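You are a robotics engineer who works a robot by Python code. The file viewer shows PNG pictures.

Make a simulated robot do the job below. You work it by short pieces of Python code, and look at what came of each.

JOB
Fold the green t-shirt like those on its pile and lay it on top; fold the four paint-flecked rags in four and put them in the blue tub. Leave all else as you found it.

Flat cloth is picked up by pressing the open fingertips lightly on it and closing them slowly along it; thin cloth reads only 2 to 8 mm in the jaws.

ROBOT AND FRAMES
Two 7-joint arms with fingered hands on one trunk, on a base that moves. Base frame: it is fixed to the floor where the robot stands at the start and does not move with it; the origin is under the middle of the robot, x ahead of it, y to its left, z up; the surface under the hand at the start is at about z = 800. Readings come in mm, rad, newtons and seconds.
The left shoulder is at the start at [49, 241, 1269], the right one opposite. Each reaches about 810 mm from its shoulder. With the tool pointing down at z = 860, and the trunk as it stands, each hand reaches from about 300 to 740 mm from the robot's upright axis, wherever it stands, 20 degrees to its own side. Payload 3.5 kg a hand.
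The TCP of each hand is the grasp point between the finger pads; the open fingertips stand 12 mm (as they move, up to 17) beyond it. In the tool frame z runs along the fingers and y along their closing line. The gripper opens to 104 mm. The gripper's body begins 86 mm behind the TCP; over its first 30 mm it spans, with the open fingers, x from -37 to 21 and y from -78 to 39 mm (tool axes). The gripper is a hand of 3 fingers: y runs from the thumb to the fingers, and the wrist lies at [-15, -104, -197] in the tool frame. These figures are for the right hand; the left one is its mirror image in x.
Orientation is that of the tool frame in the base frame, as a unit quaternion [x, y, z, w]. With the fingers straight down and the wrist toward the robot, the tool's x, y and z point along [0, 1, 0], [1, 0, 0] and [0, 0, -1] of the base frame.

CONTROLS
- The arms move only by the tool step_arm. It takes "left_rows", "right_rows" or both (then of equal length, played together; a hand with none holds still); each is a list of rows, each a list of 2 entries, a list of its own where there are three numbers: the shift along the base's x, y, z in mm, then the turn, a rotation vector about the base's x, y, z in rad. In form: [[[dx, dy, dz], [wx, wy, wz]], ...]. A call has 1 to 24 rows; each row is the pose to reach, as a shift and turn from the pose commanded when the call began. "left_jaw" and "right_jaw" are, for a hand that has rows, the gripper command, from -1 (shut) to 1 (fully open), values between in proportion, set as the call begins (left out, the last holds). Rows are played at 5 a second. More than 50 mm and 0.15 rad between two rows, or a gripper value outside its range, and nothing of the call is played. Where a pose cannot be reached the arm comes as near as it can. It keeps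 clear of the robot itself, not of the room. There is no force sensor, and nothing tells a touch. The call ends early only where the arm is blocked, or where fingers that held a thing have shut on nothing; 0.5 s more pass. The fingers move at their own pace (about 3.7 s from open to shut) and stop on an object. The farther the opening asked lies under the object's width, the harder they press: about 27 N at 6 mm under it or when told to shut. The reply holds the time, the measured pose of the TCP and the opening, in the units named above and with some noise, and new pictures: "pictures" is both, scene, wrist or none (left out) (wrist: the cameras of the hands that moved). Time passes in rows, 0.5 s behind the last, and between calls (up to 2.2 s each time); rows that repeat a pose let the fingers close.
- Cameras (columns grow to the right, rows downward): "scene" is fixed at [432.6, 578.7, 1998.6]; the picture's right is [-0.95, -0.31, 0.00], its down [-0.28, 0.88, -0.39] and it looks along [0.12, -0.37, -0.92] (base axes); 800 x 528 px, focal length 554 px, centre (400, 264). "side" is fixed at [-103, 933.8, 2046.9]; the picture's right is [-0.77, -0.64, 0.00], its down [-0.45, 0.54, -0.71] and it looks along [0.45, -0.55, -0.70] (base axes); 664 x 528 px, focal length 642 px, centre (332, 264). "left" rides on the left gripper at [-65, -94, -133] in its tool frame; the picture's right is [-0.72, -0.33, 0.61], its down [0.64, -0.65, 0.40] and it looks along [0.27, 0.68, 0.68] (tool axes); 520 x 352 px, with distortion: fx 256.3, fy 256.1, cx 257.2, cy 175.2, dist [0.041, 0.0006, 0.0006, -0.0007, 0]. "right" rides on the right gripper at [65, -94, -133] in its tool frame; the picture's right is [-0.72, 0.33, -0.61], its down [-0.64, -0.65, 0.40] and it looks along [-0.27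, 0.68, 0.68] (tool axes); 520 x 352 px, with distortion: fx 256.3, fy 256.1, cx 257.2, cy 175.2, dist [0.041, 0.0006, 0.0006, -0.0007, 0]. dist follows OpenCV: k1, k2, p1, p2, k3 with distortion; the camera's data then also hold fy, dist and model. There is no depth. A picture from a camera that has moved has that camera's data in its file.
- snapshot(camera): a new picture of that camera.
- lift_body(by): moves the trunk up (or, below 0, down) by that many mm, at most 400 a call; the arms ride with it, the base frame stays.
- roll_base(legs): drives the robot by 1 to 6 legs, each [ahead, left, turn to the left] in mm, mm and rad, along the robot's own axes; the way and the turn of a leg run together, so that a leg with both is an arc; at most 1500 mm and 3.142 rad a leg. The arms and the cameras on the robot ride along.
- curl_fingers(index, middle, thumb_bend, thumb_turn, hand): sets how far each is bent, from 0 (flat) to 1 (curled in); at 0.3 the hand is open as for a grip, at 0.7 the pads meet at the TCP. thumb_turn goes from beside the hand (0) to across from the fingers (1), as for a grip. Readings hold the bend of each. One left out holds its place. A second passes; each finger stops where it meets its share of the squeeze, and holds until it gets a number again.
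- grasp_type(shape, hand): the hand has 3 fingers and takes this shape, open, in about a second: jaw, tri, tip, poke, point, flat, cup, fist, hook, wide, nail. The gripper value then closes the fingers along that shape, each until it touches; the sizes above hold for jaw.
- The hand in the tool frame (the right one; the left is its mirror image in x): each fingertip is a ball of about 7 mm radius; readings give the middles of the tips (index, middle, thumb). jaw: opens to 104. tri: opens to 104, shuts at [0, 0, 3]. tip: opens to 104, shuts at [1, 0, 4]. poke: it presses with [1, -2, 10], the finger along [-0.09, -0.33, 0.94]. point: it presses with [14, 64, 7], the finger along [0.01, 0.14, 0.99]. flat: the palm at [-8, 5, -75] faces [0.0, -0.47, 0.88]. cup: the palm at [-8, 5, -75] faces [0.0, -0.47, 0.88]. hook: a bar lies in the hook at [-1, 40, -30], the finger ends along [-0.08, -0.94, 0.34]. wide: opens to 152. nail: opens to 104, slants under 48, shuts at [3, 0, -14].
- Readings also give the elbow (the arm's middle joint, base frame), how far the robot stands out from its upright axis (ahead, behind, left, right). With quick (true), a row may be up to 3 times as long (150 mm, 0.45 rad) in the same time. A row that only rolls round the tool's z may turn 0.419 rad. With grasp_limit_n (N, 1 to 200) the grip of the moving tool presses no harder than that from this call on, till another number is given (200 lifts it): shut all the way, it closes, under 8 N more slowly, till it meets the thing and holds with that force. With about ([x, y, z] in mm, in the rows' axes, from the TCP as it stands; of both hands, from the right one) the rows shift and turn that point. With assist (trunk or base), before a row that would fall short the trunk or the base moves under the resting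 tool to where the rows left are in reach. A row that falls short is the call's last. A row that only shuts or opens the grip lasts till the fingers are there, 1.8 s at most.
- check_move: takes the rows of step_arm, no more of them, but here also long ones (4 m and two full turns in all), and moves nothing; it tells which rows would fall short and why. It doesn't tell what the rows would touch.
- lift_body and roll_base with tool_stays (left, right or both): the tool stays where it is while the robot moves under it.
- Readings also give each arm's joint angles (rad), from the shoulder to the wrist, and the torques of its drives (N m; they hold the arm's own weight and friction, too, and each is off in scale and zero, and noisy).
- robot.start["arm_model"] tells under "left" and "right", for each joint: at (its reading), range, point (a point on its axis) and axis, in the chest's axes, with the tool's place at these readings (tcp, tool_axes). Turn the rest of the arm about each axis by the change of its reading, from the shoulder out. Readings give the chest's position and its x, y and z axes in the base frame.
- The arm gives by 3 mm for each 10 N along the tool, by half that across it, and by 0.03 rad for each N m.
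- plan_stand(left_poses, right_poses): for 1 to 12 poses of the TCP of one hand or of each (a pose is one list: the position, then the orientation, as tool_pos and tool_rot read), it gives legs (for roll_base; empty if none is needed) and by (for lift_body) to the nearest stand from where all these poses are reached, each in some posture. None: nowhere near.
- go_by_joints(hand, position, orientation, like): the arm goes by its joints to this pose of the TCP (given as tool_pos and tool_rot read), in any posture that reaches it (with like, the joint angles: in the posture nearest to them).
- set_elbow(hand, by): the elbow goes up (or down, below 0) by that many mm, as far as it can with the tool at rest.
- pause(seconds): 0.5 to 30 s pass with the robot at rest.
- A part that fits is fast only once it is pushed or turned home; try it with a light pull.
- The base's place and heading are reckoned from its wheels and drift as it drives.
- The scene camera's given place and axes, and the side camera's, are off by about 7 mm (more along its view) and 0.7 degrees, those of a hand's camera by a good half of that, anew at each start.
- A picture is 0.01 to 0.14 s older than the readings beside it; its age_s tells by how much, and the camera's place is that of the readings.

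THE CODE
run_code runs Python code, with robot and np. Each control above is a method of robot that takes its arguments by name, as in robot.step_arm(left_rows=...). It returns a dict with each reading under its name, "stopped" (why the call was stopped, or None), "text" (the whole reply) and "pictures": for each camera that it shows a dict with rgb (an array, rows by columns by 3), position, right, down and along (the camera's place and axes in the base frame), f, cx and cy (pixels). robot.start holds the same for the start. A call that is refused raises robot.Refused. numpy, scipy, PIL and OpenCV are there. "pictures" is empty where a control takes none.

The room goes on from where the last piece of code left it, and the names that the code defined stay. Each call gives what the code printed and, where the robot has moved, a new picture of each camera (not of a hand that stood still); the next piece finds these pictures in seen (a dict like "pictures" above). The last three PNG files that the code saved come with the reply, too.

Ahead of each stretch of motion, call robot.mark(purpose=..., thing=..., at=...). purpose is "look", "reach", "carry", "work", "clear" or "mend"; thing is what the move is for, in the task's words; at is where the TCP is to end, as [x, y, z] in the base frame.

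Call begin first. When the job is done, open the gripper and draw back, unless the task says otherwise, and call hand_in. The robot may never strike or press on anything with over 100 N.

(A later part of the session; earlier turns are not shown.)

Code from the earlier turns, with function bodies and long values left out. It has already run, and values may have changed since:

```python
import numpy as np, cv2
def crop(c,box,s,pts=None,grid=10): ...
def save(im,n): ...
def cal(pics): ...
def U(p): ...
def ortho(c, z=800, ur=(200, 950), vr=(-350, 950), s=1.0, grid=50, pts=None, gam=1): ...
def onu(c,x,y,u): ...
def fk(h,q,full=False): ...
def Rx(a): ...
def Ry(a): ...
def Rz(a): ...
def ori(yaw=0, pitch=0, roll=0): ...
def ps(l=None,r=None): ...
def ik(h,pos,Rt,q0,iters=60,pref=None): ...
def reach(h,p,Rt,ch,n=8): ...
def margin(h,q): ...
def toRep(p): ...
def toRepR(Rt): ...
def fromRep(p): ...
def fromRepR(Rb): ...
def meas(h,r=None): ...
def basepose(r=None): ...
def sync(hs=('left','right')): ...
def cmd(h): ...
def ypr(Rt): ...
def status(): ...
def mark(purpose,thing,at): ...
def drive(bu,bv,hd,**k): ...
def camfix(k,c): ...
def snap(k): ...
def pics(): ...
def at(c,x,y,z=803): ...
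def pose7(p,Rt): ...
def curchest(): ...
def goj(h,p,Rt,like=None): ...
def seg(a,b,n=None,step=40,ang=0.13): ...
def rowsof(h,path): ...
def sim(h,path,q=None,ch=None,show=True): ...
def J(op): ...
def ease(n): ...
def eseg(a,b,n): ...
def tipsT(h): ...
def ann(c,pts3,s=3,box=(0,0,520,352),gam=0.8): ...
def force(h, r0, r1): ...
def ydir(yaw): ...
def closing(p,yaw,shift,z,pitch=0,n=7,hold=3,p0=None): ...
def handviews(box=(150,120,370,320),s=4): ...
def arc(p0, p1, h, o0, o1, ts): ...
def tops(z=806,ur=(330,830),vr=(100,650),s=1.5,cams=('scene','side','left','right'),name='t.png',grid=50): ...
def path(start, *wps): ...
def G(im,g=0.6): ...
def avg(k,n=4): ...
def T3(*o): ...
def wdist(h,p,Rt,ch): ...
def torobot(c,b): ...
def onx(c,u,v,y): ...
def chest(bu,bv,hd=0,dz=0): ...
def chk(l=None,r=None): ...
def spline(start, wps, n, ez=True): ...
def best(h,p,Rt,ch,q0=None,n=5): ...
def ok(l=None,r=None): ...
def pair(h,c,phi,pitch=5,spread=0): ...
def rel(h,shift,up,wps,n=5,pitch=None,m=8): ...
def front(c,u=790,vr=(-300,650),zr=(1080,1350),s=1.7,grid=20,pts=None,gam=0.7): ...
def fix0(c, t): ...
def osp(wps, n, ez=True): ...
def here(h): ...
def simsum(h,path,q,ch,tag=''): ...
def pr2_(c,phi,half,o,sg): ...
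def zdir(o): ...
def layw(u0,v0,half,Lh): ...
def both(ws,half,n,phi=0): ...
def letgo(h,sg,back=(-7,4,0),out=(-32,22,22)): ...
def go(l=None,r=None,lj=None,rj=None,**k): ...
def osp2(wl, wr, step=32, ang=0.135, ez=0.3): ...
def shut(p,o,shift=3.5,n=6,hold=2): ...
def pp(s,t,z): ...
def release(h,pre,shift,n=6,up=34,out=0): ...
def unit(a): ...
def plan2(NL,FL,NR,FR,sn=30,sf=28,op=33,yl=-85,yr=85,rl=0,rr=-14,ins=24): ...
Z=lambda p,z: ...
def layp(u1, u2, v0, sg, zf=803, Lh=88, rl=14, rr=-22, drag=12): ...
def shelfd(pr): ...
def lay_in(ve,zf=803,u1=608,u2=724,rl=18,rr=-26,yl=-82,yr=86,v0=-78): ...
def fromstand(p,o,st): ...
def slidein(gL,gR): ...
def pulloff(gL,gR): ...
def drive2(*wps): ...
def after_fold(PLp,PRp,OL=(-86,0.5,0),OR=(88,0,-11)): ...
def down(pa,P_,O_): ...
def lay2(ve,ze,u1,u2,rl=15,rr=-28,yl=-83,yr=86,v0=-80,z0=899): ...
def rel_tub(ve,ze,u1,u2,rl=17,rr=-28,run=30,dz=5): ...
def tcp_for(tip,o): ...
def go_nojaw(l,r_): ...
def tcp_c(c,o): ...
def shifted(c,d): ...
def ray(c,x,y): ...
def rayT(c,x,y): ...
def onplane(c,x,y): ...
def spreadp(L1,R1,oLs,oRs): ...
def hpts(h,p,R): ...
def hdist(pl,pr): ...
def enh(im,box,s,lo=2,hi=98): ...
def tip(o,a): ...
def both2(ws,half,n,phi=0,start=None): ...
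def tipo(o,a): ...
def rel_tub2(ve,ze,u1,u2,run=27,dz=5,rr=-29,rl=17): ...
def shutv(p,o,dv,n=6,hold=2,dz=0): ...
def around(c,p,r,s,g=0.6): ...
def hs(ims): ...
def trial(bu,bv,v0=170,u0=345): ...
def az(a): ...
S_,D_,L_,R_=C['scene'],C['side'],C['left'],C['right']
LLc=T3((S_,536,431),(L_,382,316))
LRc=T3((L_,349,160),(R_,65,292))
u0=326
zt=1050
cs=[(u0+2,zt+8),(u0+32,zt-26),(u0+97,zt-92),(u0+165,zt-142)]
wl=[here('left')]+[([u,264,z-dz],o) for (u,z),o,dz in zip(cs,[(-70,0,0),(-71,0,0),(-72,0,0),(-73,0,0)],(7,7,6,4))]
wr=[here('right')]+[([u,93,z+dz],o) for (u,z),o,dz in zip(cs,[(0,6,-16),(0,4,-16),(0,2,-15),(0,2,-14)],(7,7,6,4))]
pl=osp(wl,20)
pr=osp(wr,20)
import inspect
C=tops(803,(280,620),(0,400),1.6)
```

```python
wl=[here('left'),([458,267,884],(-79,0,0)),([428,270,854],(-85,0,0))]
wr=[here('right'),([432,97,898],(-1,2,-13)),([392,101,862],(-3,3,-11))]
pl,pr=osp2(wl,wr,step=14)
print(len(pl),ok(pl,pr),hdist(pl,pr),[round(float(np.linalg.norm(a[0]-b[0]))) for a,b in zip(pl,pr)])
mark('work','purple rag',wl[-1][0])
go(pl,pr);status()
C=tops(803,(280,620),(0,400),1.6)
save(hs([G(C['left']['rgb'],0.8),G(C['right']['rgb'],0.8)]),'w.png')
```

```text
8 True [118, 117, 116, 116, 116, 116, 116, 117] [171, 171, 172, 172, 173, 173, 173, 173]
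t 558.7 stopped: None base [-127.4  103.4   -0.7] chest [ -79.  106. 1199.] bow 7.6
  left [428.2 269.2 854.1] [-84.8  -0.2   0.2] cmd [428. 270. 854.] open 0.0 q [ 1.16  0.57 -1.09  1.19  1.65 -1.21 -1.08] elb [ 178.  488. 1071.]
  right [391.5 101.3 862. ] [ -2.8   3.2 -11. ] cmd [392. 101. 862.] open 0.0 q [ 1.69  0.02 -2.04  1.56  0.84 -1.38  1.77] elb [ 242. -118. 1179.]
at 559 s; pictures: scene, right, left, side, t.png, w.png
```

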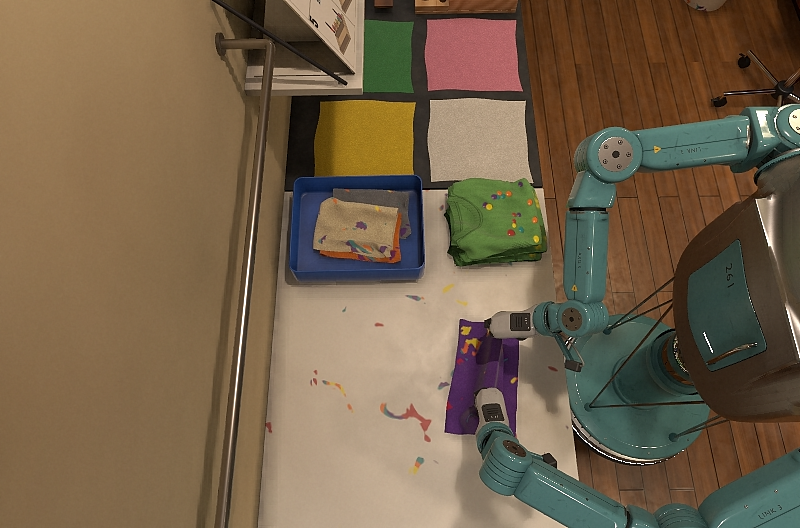

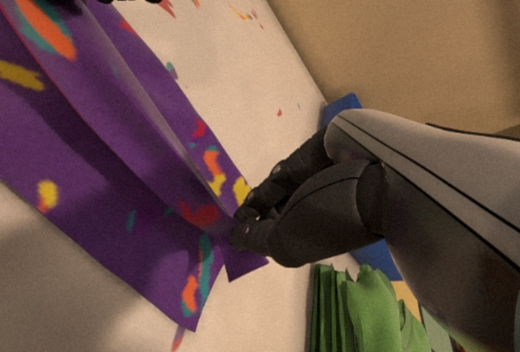

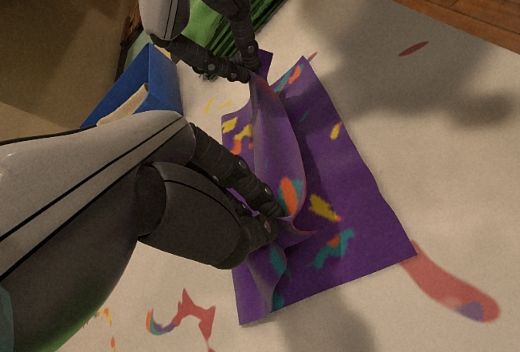

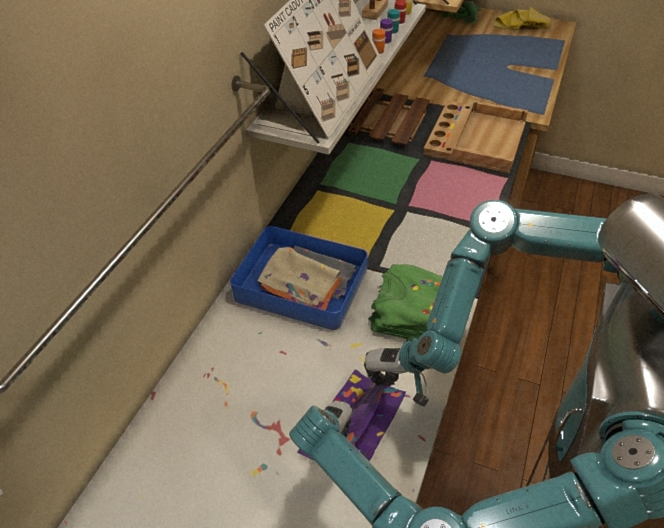

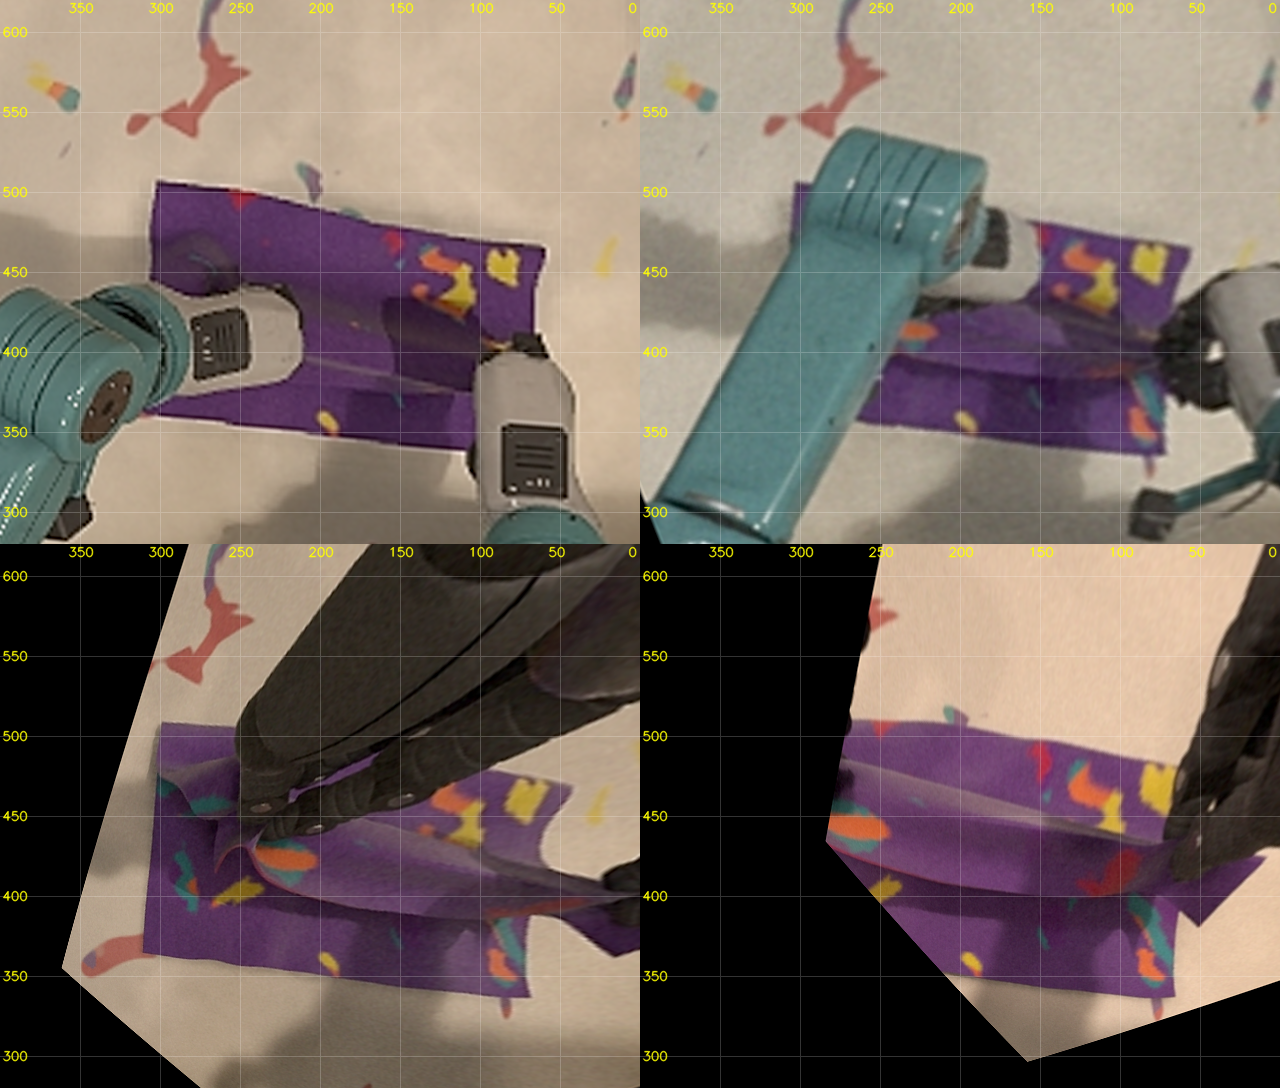

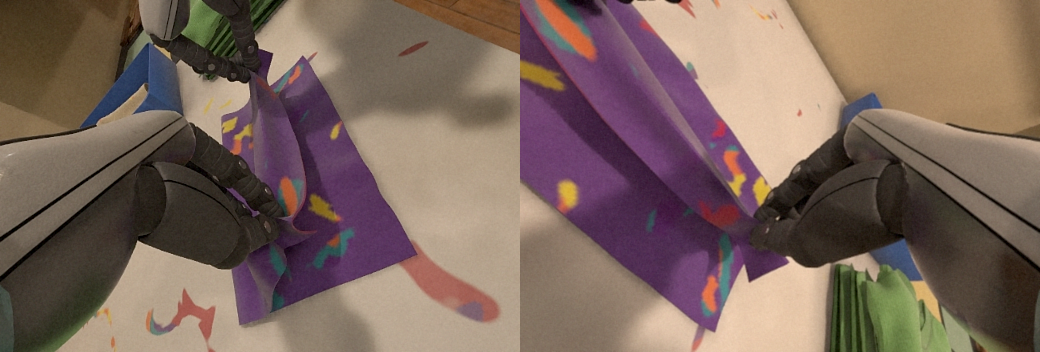

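```python
L=avg('left');R=avg('right');S=avg('scene');D=avg('side')
save(hs([crop(G(L['rgb'],0.6),(200,30,430,340),3.2),crop(G(R['rgb'],0.6),(100,100,300,340),3.2)]),'w.png')
save(hs([crop(G(S['rgb'],0.6),(425,300,545,450),6),crop(G(D['rgb'],0.6),(290,350,420,480),6)]),'s.png')
```

```text
at 559 s; pictures: w.png, s.png
```

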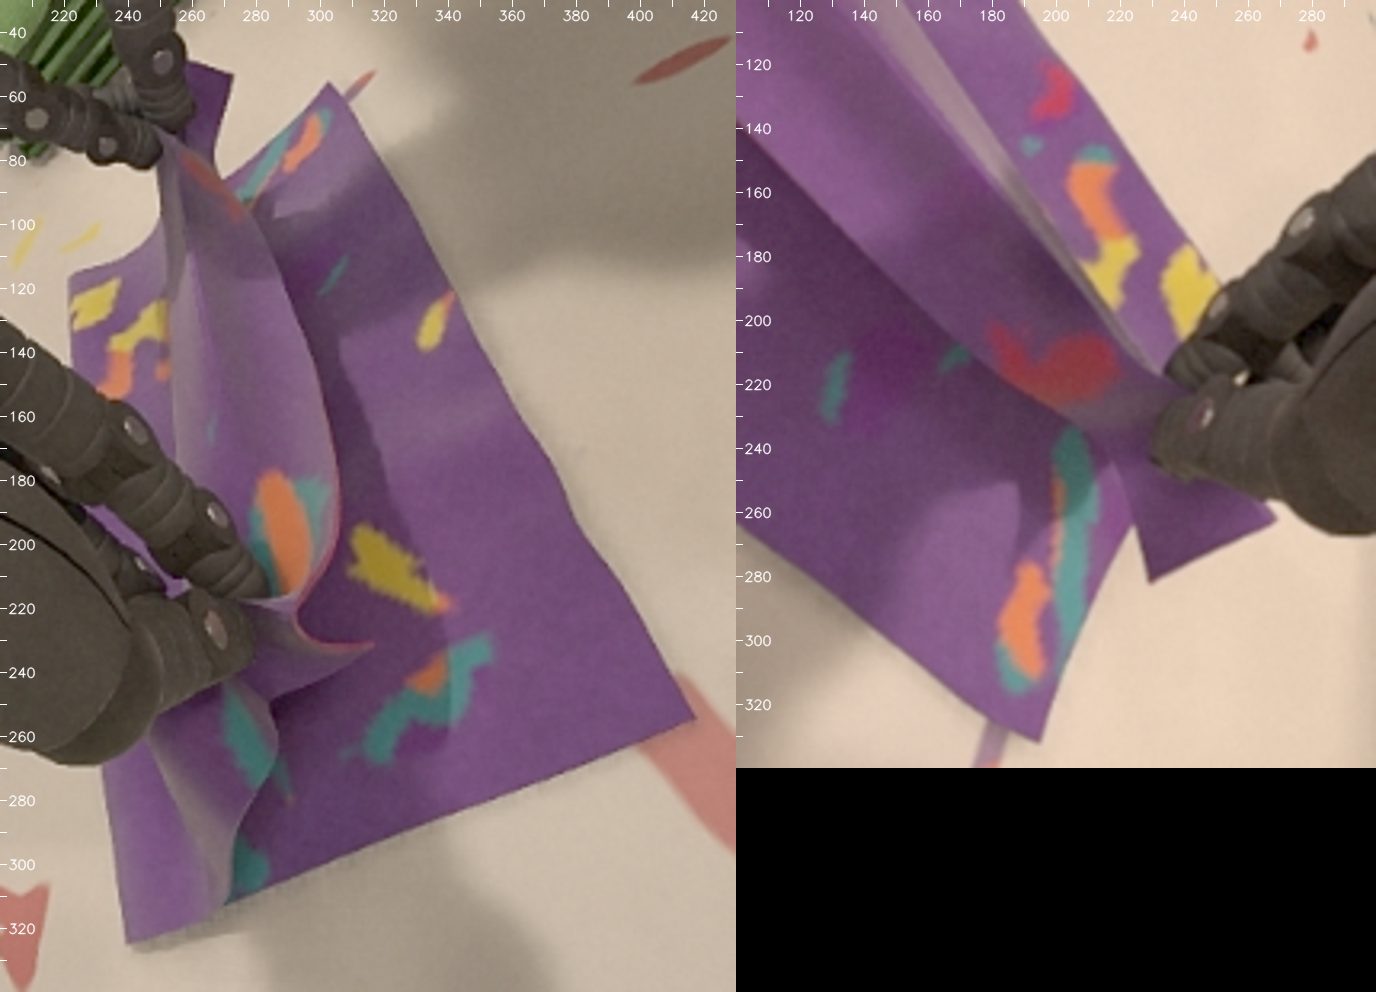

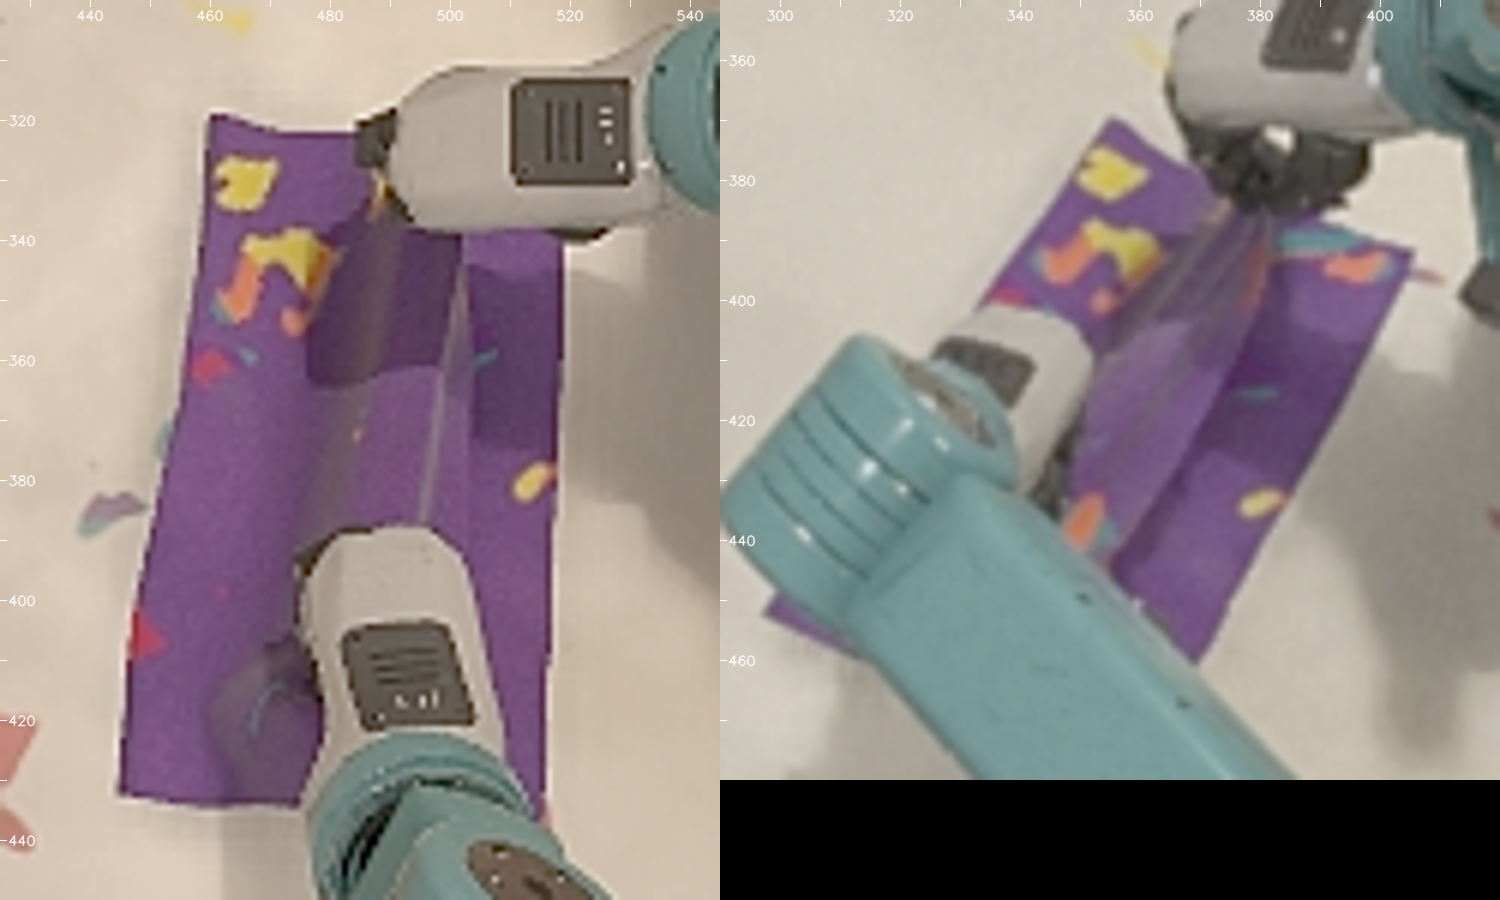

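```python
print('nose R',T3((L,221,116),(S,460.2,319),(D,355,369.7)))
print('nose L',T3((L,239.5,324.5),(S,444.5,432.5),(D,297,452)))
print('low R',T3((L,303,56),(R,195,331),(D,405.5,391.7)))
print('low L',at(L,417,254.5,801))
print('tip R a',T3((L,272.5,53),(R,229,282)),'b',T3((L,272.5,53),(R,269,262)))
print('b2',T3((L,259,49),(R,269,262)))
for z in (815,825,835,845): print(z,'L corner',at(L,316.5,231.5,z),'edge',at(L,284,249,z),at(L,286,265,z),at(L,272,295,z))
print(tipsT('left') if 1 else 0);print(tipsT('right'))
```

```text
nose R (array([463.3,  61.7, 813.6]), [2.9, 2.5, 1.6])
nose L (array([506.9, 301. , 804.1]), [2.3, 1.2, 1.2])
low R (array([336.9,  69.3, 803.2]), [0.5, 2.6, 2.2])
low L [364.9 310.1 801. ]
tip R a (array([361.1,  82.6, 840.5]), [0.7, 0.7]) b (array([367.5,  85.7, 857. ]), [15.3, 15.3])
b2 (array([372.9,  78.3, 859.4]), [7.9, 7.9])
815 L corner [410.9 271.3 815. ] edge [440.9 269.5 815. ] [443.9 281.1 815. ] [463.2 295.  815. ]
825 L corner [407.7 276.1 825. ] edge [435.9 274.4 825. ] [438.8 285.4 825. ] [456.9 298.4 825. ]
835 L corner [404.5 280.9 835. ] edge [431.  279.3 835. ] [433.6 289.6 835. ] [450.6 301.9 835. ]
845 L corner [401.3 285.8 845. ] edge [426.  284.3 845. ] [428.5 293.9 845. ] [444.4 305.3 845. ]
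[[422.8  262.39 851.46]
 [441.58 266.72 850.52]
 [428.95 269.78 853.7 ]]
[[396.3  106.11 858.  ]
 [391.12  89.93 861.36]
 [382.37 102.17 858.13]]
at 559 s; pictures: none, as the robot has not moved
```

```python
wl=[here('left'),([452,268,879],(-82,0,0)),([470,267,893],(-79,0,0)),([484,266,900],(-77,0,0))]
wr=[here('right'),([428,98,896],(-2,2,-12)),([460,96,911],(-1,2,-13)),([490,94,902],(0,2,-13))]
pl,pr=osp2(wl,wr,step=16)
print(len(pl),ok(pl,pr),hdist(pl,pr),[round(float(np.linalg.norm(a[0]-b[0]))) for a,b in zip(pl,pr)])
mark('mend','purple rag',wr[-1][0])
go(pl,pr);status()
C=tops(803,(280,620),(0,400),1.6)
save(hs([G(C['left']['rgb'],0.8),G(C['right']['rgb'],0.8)]),'w.png')
```

```text
7 True [117, 117, 118, 119, 120, 121, 117] [173, 173, 173, 172, 172, 172, 172]
t 560.6 stopped: None base [-127.4  103.4   -0.6] chest [ -79.  106. 1200.] bow 7.6
  left [483.5 265.9 899.3] [-77.3  -0.1  -0.2] cmd [484. 266. 900.] open 0.0 q [ 1.31  0.44 -1.06  0.93  1.64 -1.25 -1.04] elb [ 208.  452. 1100.]
  right [489.8  94.1 901.5] [  0.1   2.1 -13. ] cmd [490.  94. 902.] open 0.0 q [ 1.71 -0.03 -1.97  1.14  0.98 -1.19  1.34] elb [ 241. -102. 1186.]
at 561 s; pictures: scene, right, left, side, t.png, w.png
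```

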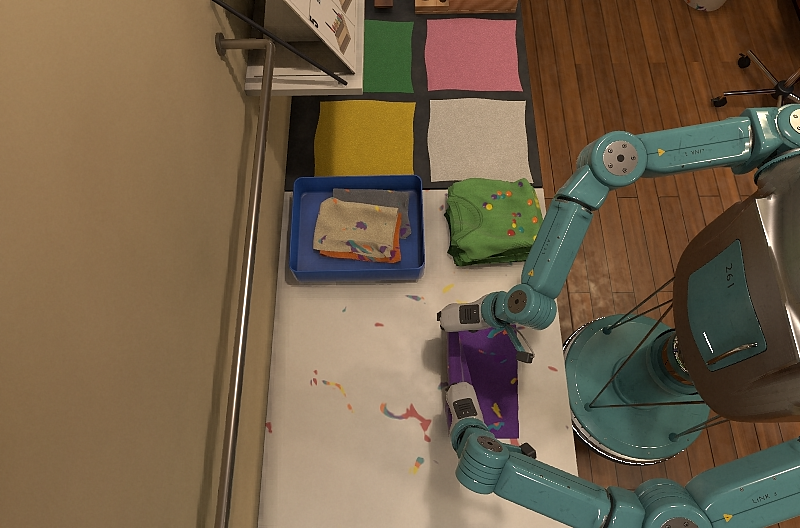

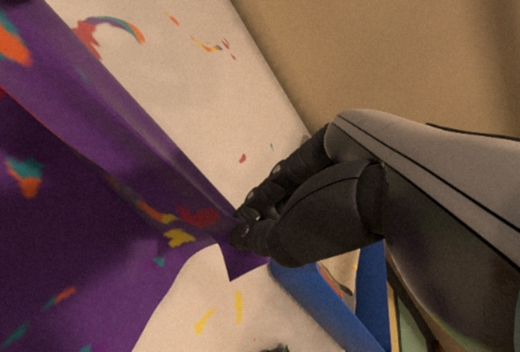

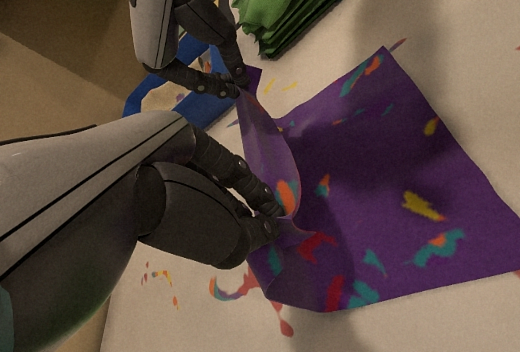

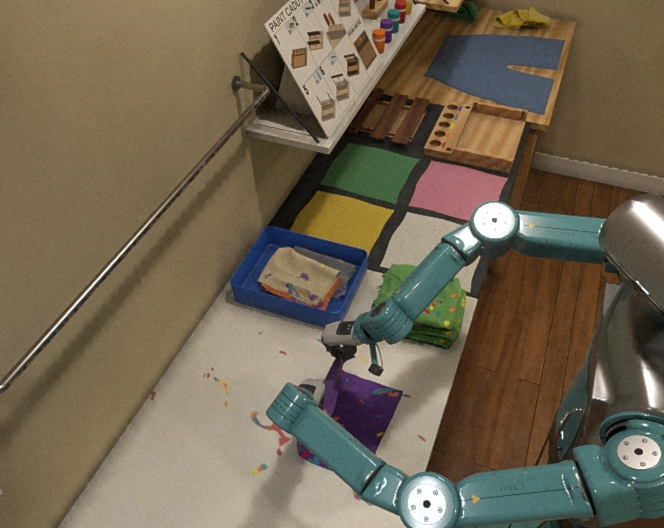

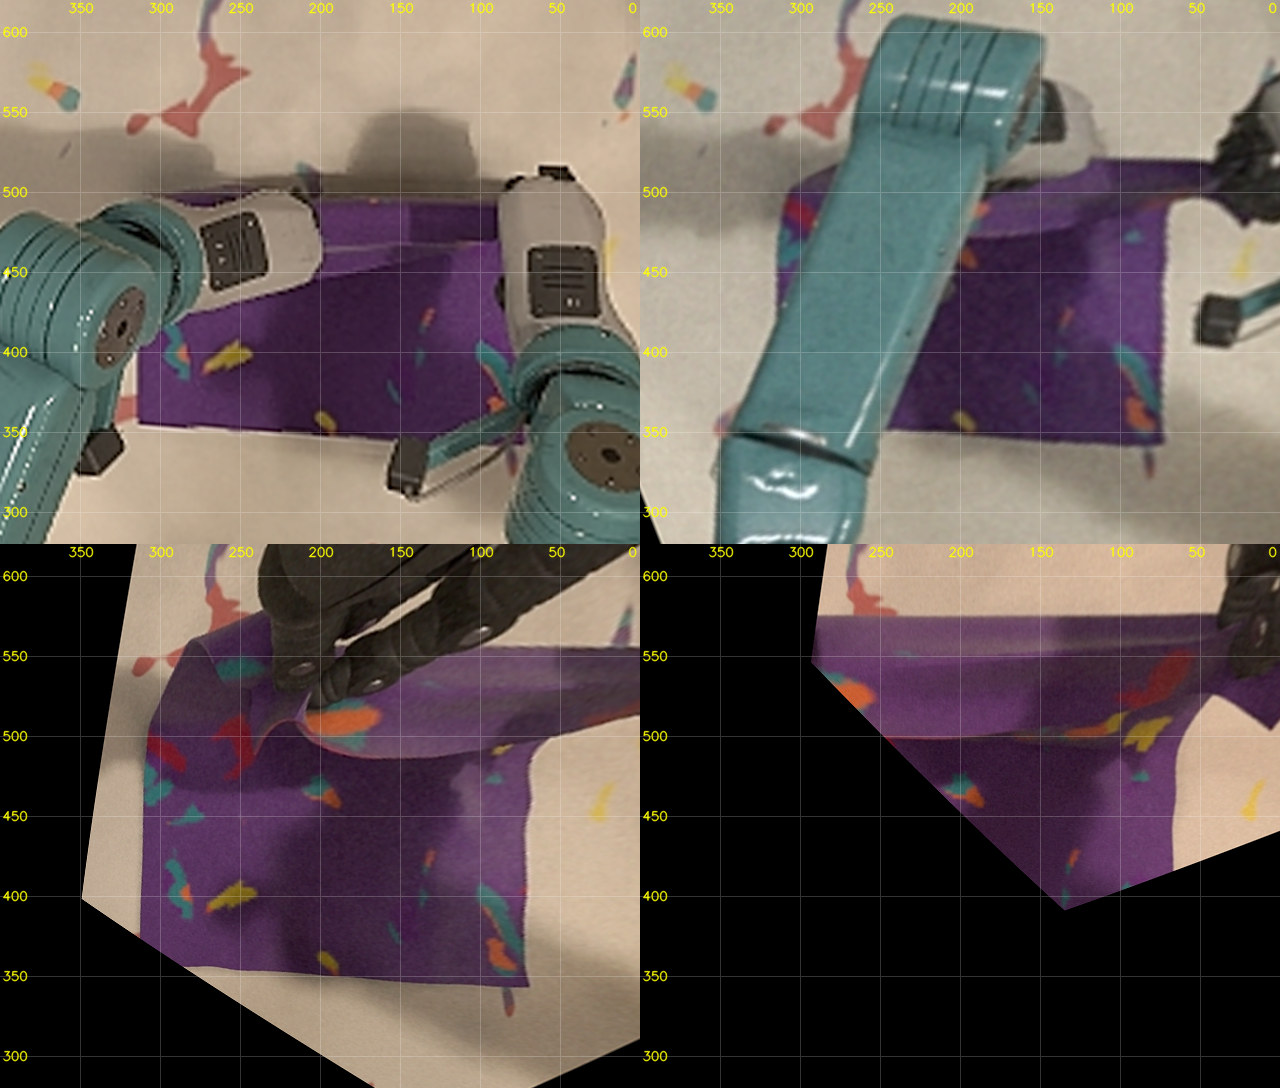

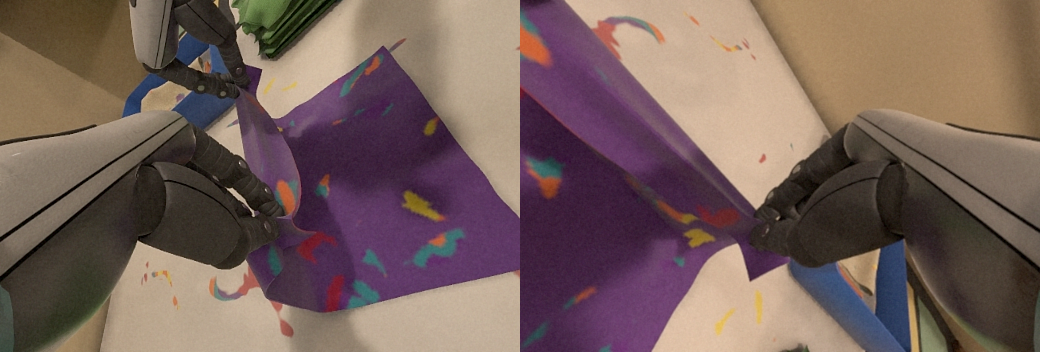

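```python
wl=[here('left'),([464,268,888],(-80,0,0)),([438,271,864],(-84,0,0)),([412,273,842],(-87,0,0))]
wr=[here('right'),([467,96,890],(-1,2,-13)),([440,99,865],(-2,3,-12)),([412,101,842],(-3,3,-11))]
pl,pr=osp2(wl,wr,step=14)
print(len(pl),ok(pl,pr),hdist(pl,pr),[round(float(np.linalg.norm(a[0]-b[0]))) for a,b in zip(pl,pr)])
mark('work','purple rag',wl[-1][0])
go(pl,pr);status()
C=tops(803,(280,620),(0,400),1.6)
L=avg('left');R=avg('right');S=avg('scene');D=avg('side')
save(hs([crop(G(L['rgb'],0.6),(170,30,430,340),3.0),crop(G(R['rgb'],0.6),(80,80,300,350),3.0)]),'w.png')
```

```text
7 True [117, 117, 117, 117, 117, 118, 118] [172, 172, 172, 172, 172, 172, 172]
t 562.8 stopped: None base [-127.4  103.4   -0.7] chest [ -79.  106. 1198.] bow 7.7
  left [412.2 272.6 841.6] [-86.8   0.1  -0.1] cmd [412. 273. 842.] open 0.0 q [ 1.13  0.61 -1.1   1.24  1.67 -1.19 -1.11] elb [ 170.  497. 1065.]
  right [411.9 101.  842.2] [ -2.6   3.  -11.1] cmd [412. 101. 842.] open 0.0 q [ 1.64  0.01 -2.05  1.44  0.82 -1.31  1.72] elb [ 240. -112. 1162.]
at 563 s; pictures: scene, right, left, side, t.png, w.png
```

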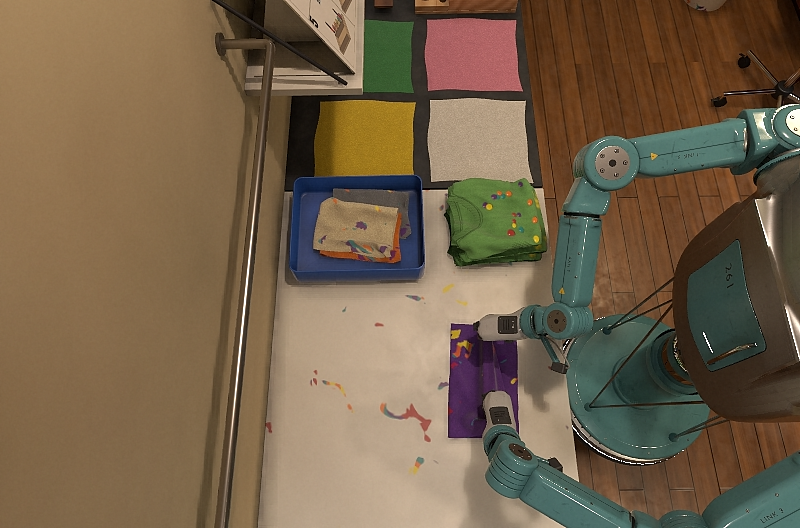

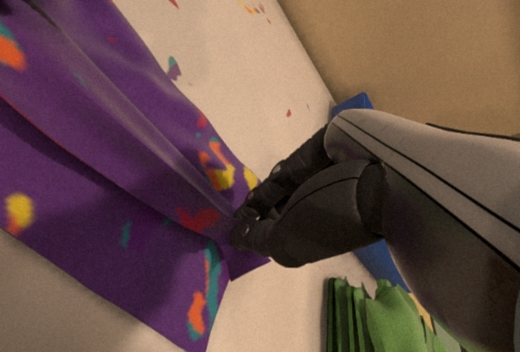

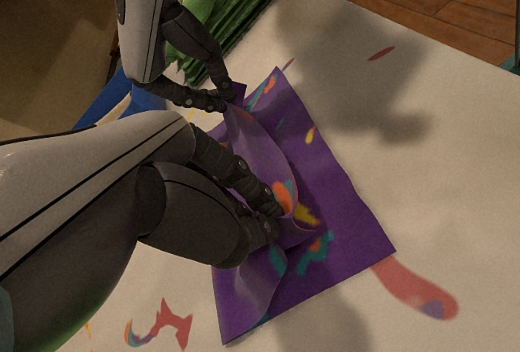

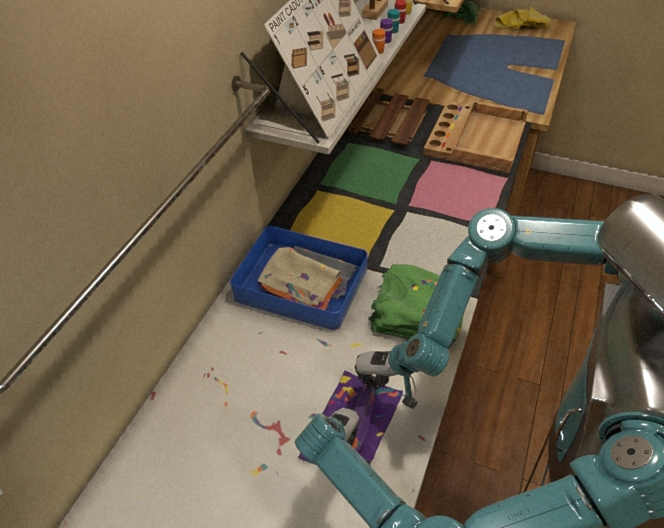

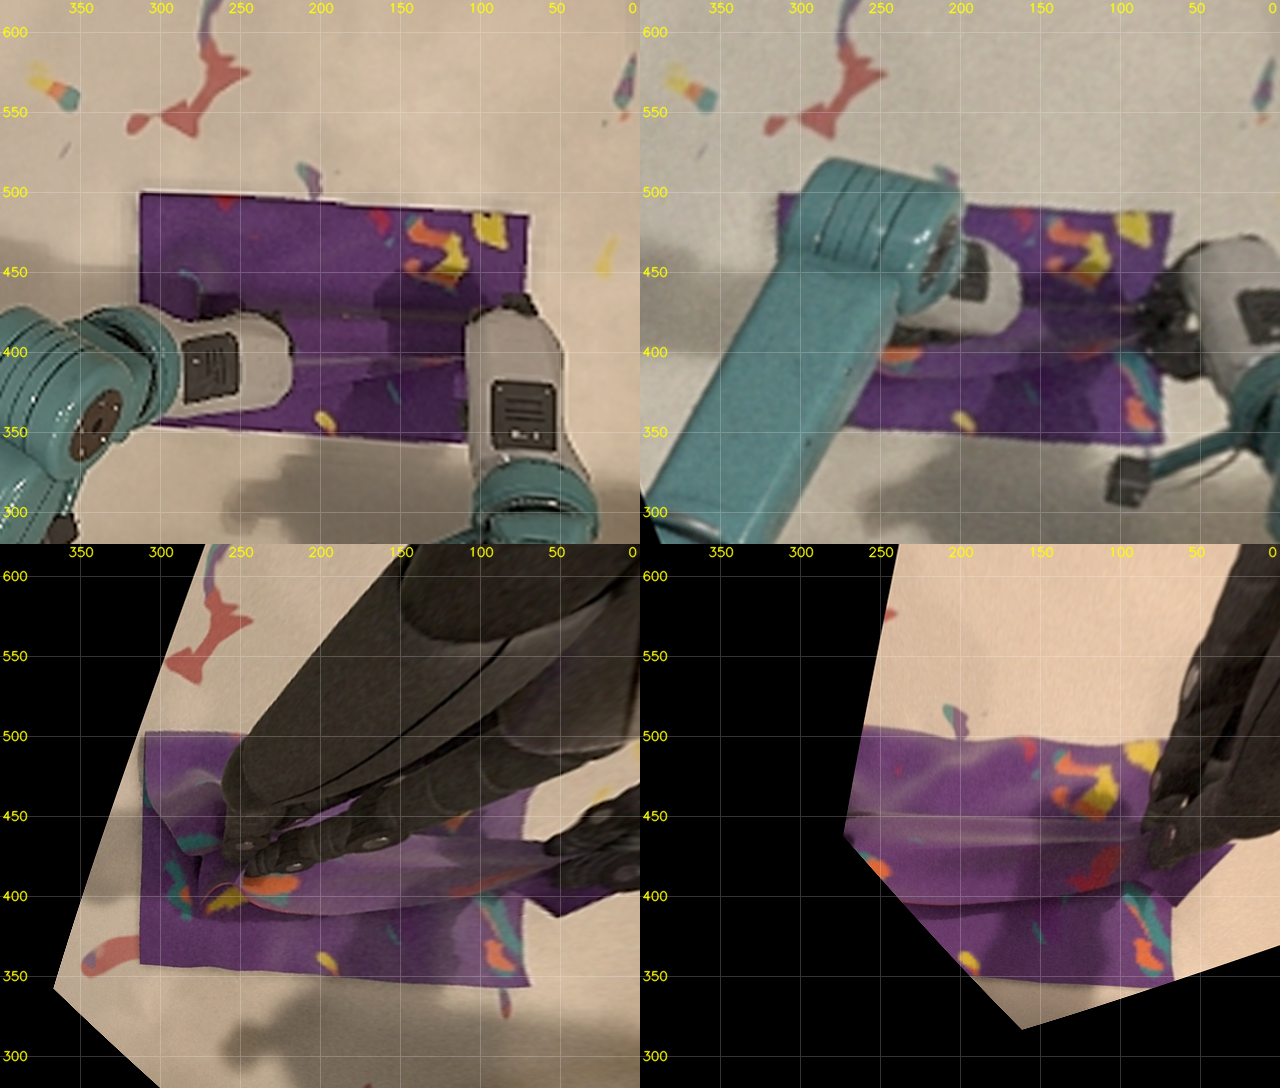

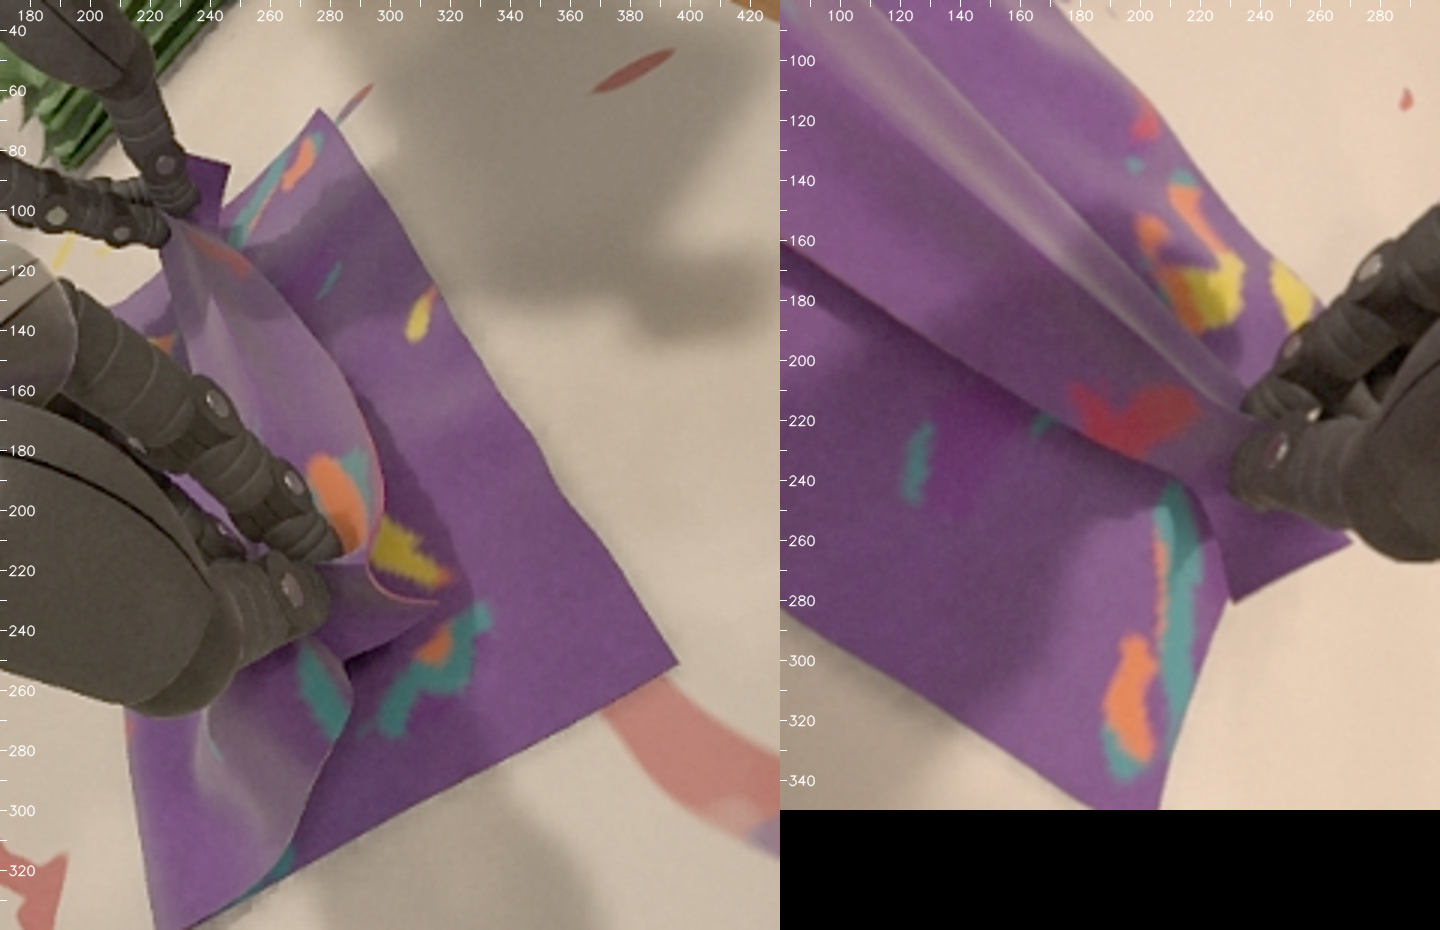

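```python
wl=[here('left'),([396,275,833],(-89,0,0)),([382,277,829],(-90,0,0)),([385,275,821],(-90,0,0))]
wr=[here('right'),([394,101,833],(-3,4,-10)),([378,101,829],(-3,5,-9)),([381,102,822],(-3,5,-8))]
pl,pr=osp2(wl,wr,step=9)
print(len(pl),ok(pl,pr),hdist(pl,pr),[round(float(np.linalg.norm(a[0]-b[0]))) for a,b in zip(pl,pr)])
mark('work','purple rag',wl[-1][0])
go(pl,pr);status()
C=tops(803,(280,620),(0,400),1.6)
L=avg('left');R=avg('right');S=avg('scene');D=avg('side')
save(hs([crop(G(L['rgb'],0.6),(170,30,430,340),3.0),crop(G(R['rgb'],0.6),(80,80,300,350),3.0)]),'w.png')
```

```text
6 True [119, 120, 122, 124, 125, 125] [173, 173, 174, 176, 176, 173]
t 564.6 stopped: None base [-127.4  103.4   -0.6] chest [ -79.  106. 1198.] bow 7.7
  left [385.  274.6 820.9] [-89.9  -0.    0. ] cmd [385. 275. 821.] open 0.0 q [ 1.06  0.66 -1.1   1.33  1.66 -1.17 -1.14] elb [ 154.  509. 1054.]
  right [380.9 102.1 822.1] [-2.7  5.  -8.3] cmd [381. 102. 822.] open 0.0 q [ 1.55  0.06 -2.02  1.57  0.66 -1.39  1.84] elb [ 237. -127. 1136.]
at 565 s; pictures: scene, right, left, side, t.png, w.png
```

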